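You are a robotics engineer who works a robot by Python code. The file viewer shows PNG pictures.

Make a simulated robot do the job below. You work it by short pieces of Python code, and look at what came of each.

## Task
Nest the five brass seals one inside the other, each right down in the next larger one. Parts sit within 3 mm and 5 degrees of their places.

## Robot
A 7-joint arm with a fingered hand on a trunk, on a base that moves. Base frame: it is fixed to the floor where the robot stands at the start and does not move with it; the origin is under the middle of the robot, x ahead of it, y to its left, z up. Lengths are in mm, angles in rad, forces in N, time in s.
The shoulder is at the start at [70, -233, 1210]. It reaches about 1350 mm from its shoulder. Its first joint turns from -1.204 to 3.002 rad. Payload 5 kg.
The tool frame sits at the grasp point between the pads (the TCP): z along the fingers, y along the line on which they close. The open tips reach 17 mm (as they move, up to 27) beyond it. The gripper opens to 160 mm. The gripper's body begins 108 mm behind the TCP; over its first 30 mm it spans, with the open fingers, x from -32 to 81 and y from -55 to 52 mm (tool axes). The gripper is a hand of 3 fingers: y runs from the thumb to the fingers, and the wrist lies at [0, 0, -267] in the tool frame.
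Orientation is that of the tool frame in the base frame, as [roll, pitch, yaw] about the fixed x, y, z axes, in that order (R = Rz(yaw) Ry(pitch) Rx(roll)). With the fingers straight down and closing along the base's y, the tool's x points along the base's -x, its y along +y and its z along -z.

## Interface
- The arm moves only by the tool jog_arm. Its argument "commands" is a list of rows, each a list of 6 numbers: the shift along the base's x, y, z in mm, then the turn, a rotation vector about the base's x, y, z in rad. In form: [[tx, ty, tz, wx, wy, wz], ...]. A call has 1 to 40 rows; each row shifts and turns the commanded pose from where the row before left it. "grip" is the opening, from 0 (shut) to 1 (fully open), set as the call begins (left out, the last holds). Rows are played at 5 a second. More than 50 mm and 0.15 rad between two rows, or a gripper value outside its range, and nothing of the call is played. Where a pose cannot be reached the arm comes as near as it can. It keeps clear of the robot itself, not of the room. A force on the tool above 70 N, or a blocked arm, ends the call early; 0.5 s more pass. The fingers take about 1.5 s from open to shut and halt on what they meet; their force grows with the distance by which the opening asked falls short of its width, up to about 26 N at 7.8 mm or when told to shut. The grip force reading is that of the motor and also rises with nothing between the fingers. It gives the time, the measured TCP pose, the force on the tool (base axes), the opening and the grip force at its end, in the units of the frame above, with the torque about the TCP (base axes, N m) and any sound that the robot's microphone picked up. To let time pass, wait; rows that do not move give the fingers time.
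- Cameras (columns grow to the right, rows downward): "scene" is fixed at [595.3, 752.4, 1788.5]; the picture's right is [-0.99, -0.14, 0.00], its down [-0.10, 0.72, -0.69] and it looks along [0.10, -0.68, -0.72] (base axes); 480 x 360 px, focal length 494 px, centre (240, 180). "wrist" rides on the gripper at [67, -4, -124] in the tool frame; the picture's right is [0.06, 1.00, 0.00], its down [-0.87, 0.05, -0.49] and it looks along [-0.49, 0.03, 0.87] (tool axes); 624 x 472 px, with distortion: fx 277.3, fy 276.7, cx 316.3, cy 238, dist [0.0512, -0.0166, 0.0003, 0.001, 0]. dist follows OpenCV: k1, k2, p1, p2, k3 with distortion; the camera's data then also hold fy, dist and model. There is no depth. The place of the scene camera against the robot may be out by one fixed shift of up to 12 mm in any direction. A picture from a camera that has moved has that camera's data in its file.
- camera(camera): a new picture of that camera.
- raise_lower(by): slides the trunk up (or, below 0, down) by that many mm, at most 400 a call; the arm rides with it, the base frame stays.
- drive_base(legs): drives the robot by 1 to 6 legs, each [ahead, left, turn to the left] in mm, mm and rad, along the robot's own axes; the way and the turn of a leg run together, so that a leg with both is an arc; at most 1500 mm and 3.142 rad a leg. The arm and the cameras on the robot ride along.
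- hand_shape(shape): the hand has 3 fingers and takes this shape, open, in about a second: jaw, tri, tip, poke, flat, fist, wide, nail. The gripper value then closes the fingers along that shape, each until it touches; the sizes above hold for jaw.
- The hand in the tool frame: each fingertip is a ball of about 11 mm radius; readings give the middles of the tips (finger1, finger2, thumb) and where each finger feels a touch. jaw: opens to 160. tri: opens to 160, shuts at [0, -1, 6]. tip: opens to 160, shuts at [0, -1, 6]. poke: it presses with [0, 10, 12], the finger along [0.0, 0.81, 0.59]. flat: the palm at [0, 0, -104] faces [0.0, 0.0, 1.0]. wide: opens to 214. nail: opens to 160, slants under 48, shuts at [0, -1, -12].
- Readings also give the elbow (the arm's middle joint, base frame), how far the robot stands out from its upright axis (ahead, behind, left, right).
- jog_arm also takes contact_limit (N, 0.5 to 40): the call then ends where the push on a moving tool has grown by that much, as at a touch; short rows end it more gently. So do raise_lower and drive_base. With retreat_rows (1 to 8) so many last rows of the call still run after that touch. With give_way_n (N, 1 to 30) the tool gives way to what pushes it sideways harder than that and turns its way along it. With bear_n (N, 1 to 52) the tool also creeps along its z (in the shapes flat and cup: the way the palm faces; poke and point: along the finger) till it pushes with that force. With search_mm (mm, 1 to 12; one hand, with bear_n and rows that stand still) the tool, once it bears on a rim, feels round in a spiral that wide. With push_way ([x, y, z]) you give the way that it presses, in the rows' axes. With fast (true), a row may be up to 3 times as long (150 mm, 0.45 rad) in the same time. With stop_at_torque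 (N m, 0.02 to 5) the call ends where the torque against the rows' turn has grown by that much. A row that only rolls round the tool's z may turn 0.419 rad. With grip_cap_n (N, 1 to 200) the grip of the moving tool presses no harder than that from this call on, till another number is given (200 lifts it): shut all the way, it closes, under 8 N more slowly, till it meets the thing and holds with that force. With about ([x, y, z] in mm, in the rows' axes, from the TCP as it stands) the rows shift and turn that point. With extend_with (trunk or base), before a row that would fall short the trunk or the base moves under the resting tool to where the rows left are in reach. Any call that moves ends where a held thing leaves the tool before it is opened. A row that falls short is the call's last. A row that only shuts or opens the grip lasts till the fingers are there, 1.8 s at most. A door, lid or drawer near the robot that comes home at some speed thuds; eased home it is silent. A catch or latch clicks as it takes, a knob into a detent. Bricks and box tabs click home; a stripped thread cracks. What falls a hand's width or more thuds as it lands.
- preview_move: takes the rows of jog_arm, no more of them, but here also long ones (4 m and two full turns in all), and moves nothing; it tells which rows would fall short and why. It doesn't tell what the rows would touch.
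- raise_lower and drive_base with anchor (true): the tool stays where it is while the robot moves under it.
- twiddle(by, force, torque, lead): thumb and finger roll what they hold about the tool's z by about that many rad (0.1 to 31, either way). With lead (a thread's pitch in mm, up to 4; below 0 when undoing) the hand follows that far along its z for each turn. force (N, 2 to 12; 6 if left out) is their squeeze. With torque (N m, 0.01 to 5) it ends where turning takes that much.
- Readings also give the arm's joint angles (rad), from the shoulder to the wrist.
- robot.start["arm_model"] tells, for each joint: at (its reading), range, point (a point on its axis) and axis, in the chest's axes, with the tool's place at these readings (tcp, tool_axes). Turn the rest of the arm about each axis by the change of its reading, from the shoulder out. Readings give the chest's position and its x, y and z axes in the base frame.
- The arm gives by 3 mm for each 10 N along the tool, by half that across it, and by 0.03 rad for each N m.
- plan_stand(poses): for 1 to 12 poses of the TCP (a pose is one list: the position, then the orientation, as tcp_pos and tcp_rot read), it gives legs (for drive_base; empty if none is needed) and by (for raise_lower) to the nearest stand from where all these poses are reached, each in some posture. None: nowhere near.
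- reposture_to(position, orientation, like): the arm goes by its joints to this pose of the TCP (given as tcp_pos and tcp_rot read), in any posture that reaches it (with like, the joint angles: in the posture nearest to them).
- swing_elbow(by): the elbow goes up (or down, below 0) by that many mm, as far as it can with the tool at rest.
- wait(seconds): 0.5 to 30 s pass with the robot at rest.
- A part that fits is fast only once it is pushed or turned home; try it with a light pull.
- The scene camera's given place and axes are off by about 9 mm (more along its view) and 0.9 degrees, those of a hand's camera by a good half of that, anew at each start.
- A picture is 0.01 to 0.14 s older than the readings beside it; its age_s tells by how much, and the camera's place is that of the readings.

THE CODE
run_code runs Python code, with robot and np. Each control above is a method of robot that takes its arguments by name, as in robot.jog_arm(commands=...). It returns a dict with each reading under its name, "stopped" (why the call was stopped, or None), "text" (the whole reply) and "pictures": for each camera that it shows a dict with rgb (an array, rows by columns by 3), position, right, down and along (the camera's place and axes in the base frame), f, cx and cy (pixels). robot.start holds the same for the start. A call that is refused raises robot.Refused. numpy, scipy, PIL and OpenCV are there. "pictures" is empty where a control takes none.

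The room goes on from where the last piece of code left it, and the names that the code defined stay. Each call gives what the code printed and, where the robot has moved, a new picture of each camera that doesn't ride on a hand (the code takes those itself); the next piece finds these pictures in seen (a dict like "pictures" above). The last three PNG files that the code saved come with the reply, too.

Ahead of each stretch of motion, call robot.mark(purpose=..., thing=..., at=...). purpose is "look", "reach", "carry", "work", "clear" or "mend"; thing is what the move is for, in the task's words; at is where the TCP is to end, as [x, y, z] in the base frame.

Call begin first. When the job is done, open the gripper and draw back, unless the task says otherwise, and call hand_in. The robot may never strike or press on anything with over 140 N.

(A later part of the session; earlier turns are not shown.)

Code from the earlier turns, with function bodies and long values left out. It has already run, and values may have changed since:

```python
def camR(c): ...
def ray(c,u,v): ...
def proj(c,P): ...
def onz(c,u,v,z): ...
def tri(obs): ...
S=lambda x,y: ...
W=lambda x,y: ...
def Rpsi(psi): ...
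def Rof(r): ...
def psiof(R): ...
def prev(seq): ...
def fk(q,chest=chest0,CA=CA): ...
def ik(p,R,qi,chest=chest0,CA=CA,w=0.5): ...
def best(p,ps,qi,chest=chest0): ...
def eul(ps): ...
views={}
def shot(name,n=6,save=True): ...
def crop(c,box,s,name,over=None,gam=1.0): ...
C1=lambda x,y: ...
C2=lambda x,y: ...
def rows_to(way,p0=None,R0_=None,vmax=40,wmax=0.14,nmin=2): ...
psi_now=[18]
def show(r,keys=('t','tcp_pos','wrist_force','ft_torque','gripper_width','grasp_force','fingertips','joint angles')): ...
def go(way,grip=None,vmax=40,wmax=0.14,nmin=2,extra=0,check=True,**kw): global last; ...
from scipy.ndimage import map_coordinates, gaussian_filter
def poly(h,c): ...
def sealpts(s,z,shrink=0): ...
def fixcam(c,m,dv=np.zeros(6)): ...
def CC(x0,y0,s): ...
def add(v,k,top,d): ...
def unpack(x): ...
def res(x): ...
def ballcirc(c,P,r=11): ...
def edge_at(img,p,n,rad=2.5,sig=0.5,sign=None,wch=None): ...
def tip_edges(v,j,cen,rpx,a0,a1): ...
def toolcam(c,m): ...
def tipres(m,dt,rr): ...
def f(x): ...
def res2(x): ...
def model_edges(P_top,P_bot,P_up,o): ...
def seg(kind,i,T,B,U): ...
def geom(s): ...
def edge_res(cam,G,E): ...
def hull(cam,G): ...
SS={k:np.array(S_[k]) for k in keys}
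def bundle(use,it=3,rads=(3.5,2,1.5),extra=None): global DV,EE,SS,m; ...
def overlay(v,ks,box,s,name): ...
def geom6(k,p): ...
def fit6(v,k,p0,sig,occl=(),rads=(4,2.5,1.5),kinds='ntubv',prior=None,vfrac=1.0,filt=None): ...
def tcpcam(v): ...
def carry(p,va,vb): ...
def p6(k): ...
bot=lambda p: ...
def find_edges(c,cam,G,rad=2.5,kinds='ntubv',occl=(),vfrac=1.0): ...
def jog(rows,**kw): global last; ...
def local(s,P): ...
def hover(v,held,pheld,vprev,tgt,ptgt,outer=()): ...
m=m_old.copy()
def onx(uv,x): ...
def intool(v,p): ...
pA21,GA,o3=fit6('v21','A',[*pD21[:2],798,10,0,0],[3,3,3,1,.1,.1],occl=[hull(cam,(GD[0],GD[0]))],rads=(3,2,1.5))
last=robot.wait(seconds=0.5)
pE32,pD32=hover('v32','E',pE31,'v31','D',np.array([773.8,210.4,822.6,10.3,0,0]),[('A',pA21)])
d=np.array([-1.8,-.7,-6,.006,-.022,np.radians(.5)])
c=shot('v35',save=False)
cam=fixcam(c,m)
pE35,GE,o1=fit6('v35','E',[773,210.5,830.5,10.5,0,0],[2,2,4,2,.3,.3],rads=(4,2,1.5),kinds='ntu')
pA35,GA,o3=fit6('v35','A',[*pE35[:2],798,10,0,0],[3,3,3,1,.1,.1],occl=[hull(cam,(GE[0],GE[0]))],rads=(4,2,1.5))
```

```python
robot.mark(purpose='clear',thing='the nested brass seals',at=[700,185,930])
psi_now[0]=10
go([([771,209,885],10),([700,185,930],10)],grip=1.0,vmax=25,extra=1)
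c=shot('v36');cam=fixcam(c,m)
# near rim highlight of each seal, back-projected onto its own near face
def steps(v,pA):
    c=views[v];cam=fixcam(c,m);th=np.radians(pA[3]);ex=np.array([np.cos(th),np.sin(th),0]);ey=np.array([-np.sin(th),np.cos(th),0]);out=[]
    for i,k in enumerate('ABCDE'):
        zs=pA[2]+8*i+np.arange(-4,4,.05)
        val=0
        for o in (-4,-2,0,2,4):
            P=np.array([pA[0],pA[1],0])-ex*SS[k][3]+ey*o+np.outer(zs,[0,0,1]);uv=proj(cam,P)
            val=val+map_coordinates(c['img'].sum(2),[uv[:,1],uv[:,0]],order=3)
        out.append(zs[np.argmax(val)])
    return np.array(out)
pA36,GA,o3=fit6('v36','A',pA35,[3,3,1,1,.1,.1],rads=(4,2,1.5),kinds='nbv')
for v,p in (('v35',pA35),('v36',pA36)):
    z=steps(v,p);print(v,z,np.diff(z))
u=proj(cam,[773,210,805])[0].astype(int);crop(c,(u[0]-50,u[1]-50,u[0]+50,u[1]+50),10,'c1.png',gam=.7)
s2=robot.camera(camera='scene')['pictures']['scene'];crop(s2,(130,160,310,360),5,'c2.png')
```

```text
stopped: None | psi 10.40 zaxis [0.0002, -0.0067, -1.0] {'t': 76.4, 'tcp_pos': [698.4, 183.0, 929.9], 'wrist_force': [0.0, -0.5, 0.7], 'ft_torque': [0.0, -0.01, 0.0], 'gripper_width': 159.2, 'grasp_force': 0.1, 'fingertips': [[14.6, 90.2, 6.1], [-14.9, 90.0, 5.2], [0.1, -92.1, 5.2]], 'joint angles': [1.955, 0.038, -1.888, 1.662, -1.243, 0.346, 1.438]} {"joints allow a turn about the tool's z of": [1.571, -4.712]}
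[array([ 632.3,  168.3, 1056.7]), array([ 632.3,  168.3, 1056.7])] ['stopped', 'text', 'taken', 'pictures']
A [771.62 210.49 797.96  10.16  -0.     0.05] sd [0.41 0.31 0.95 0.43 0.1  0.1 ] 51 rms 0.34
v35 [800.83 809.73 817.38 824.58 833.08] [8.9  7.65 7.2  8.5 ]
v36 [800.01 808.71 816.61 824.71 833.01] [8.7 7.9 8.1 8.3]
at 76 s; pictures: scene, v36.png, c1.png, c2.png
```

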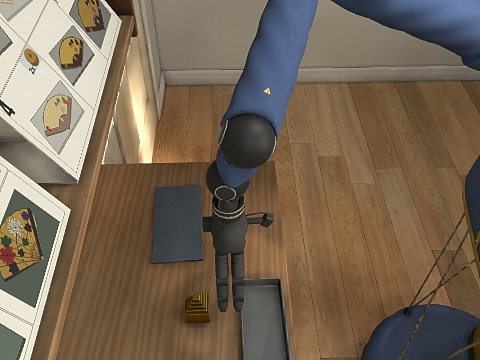

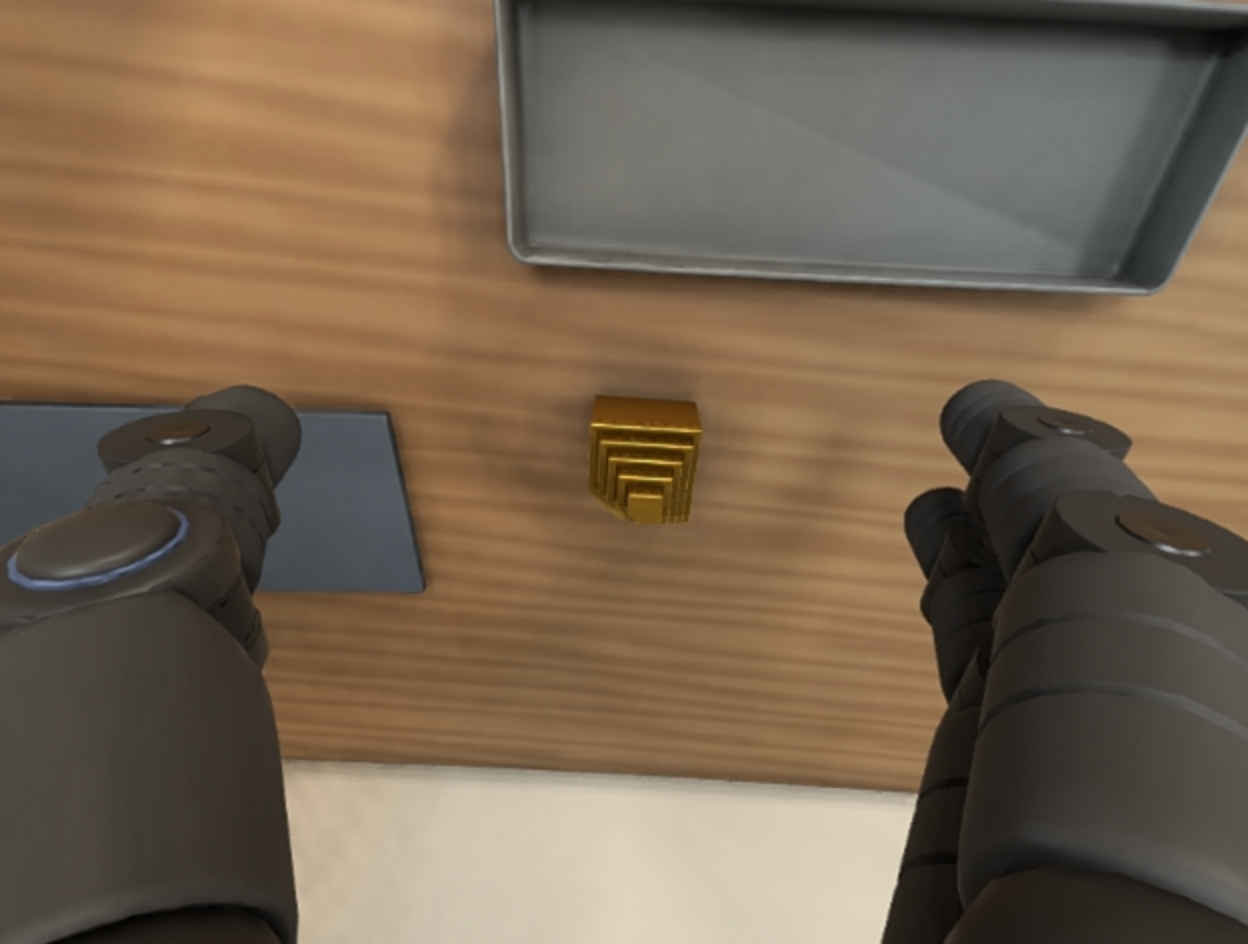

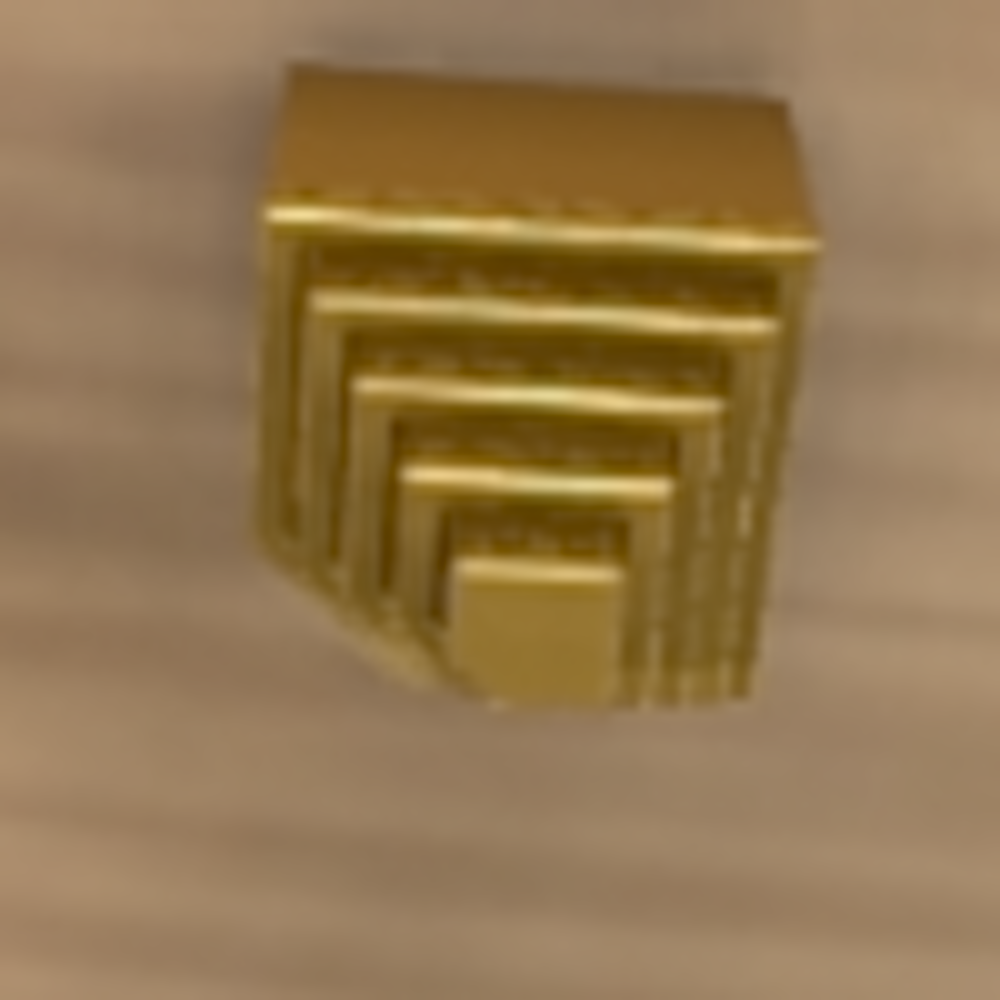

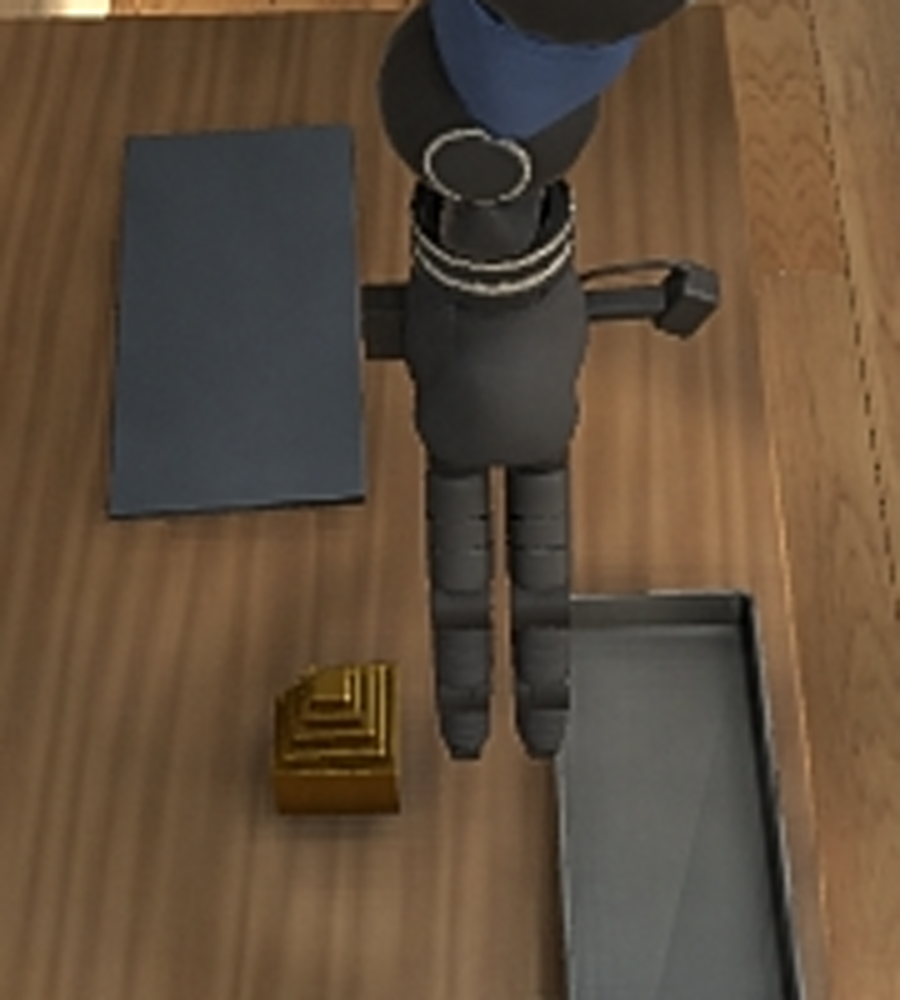

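Request:
hand_in()

```text
Handed in.
```

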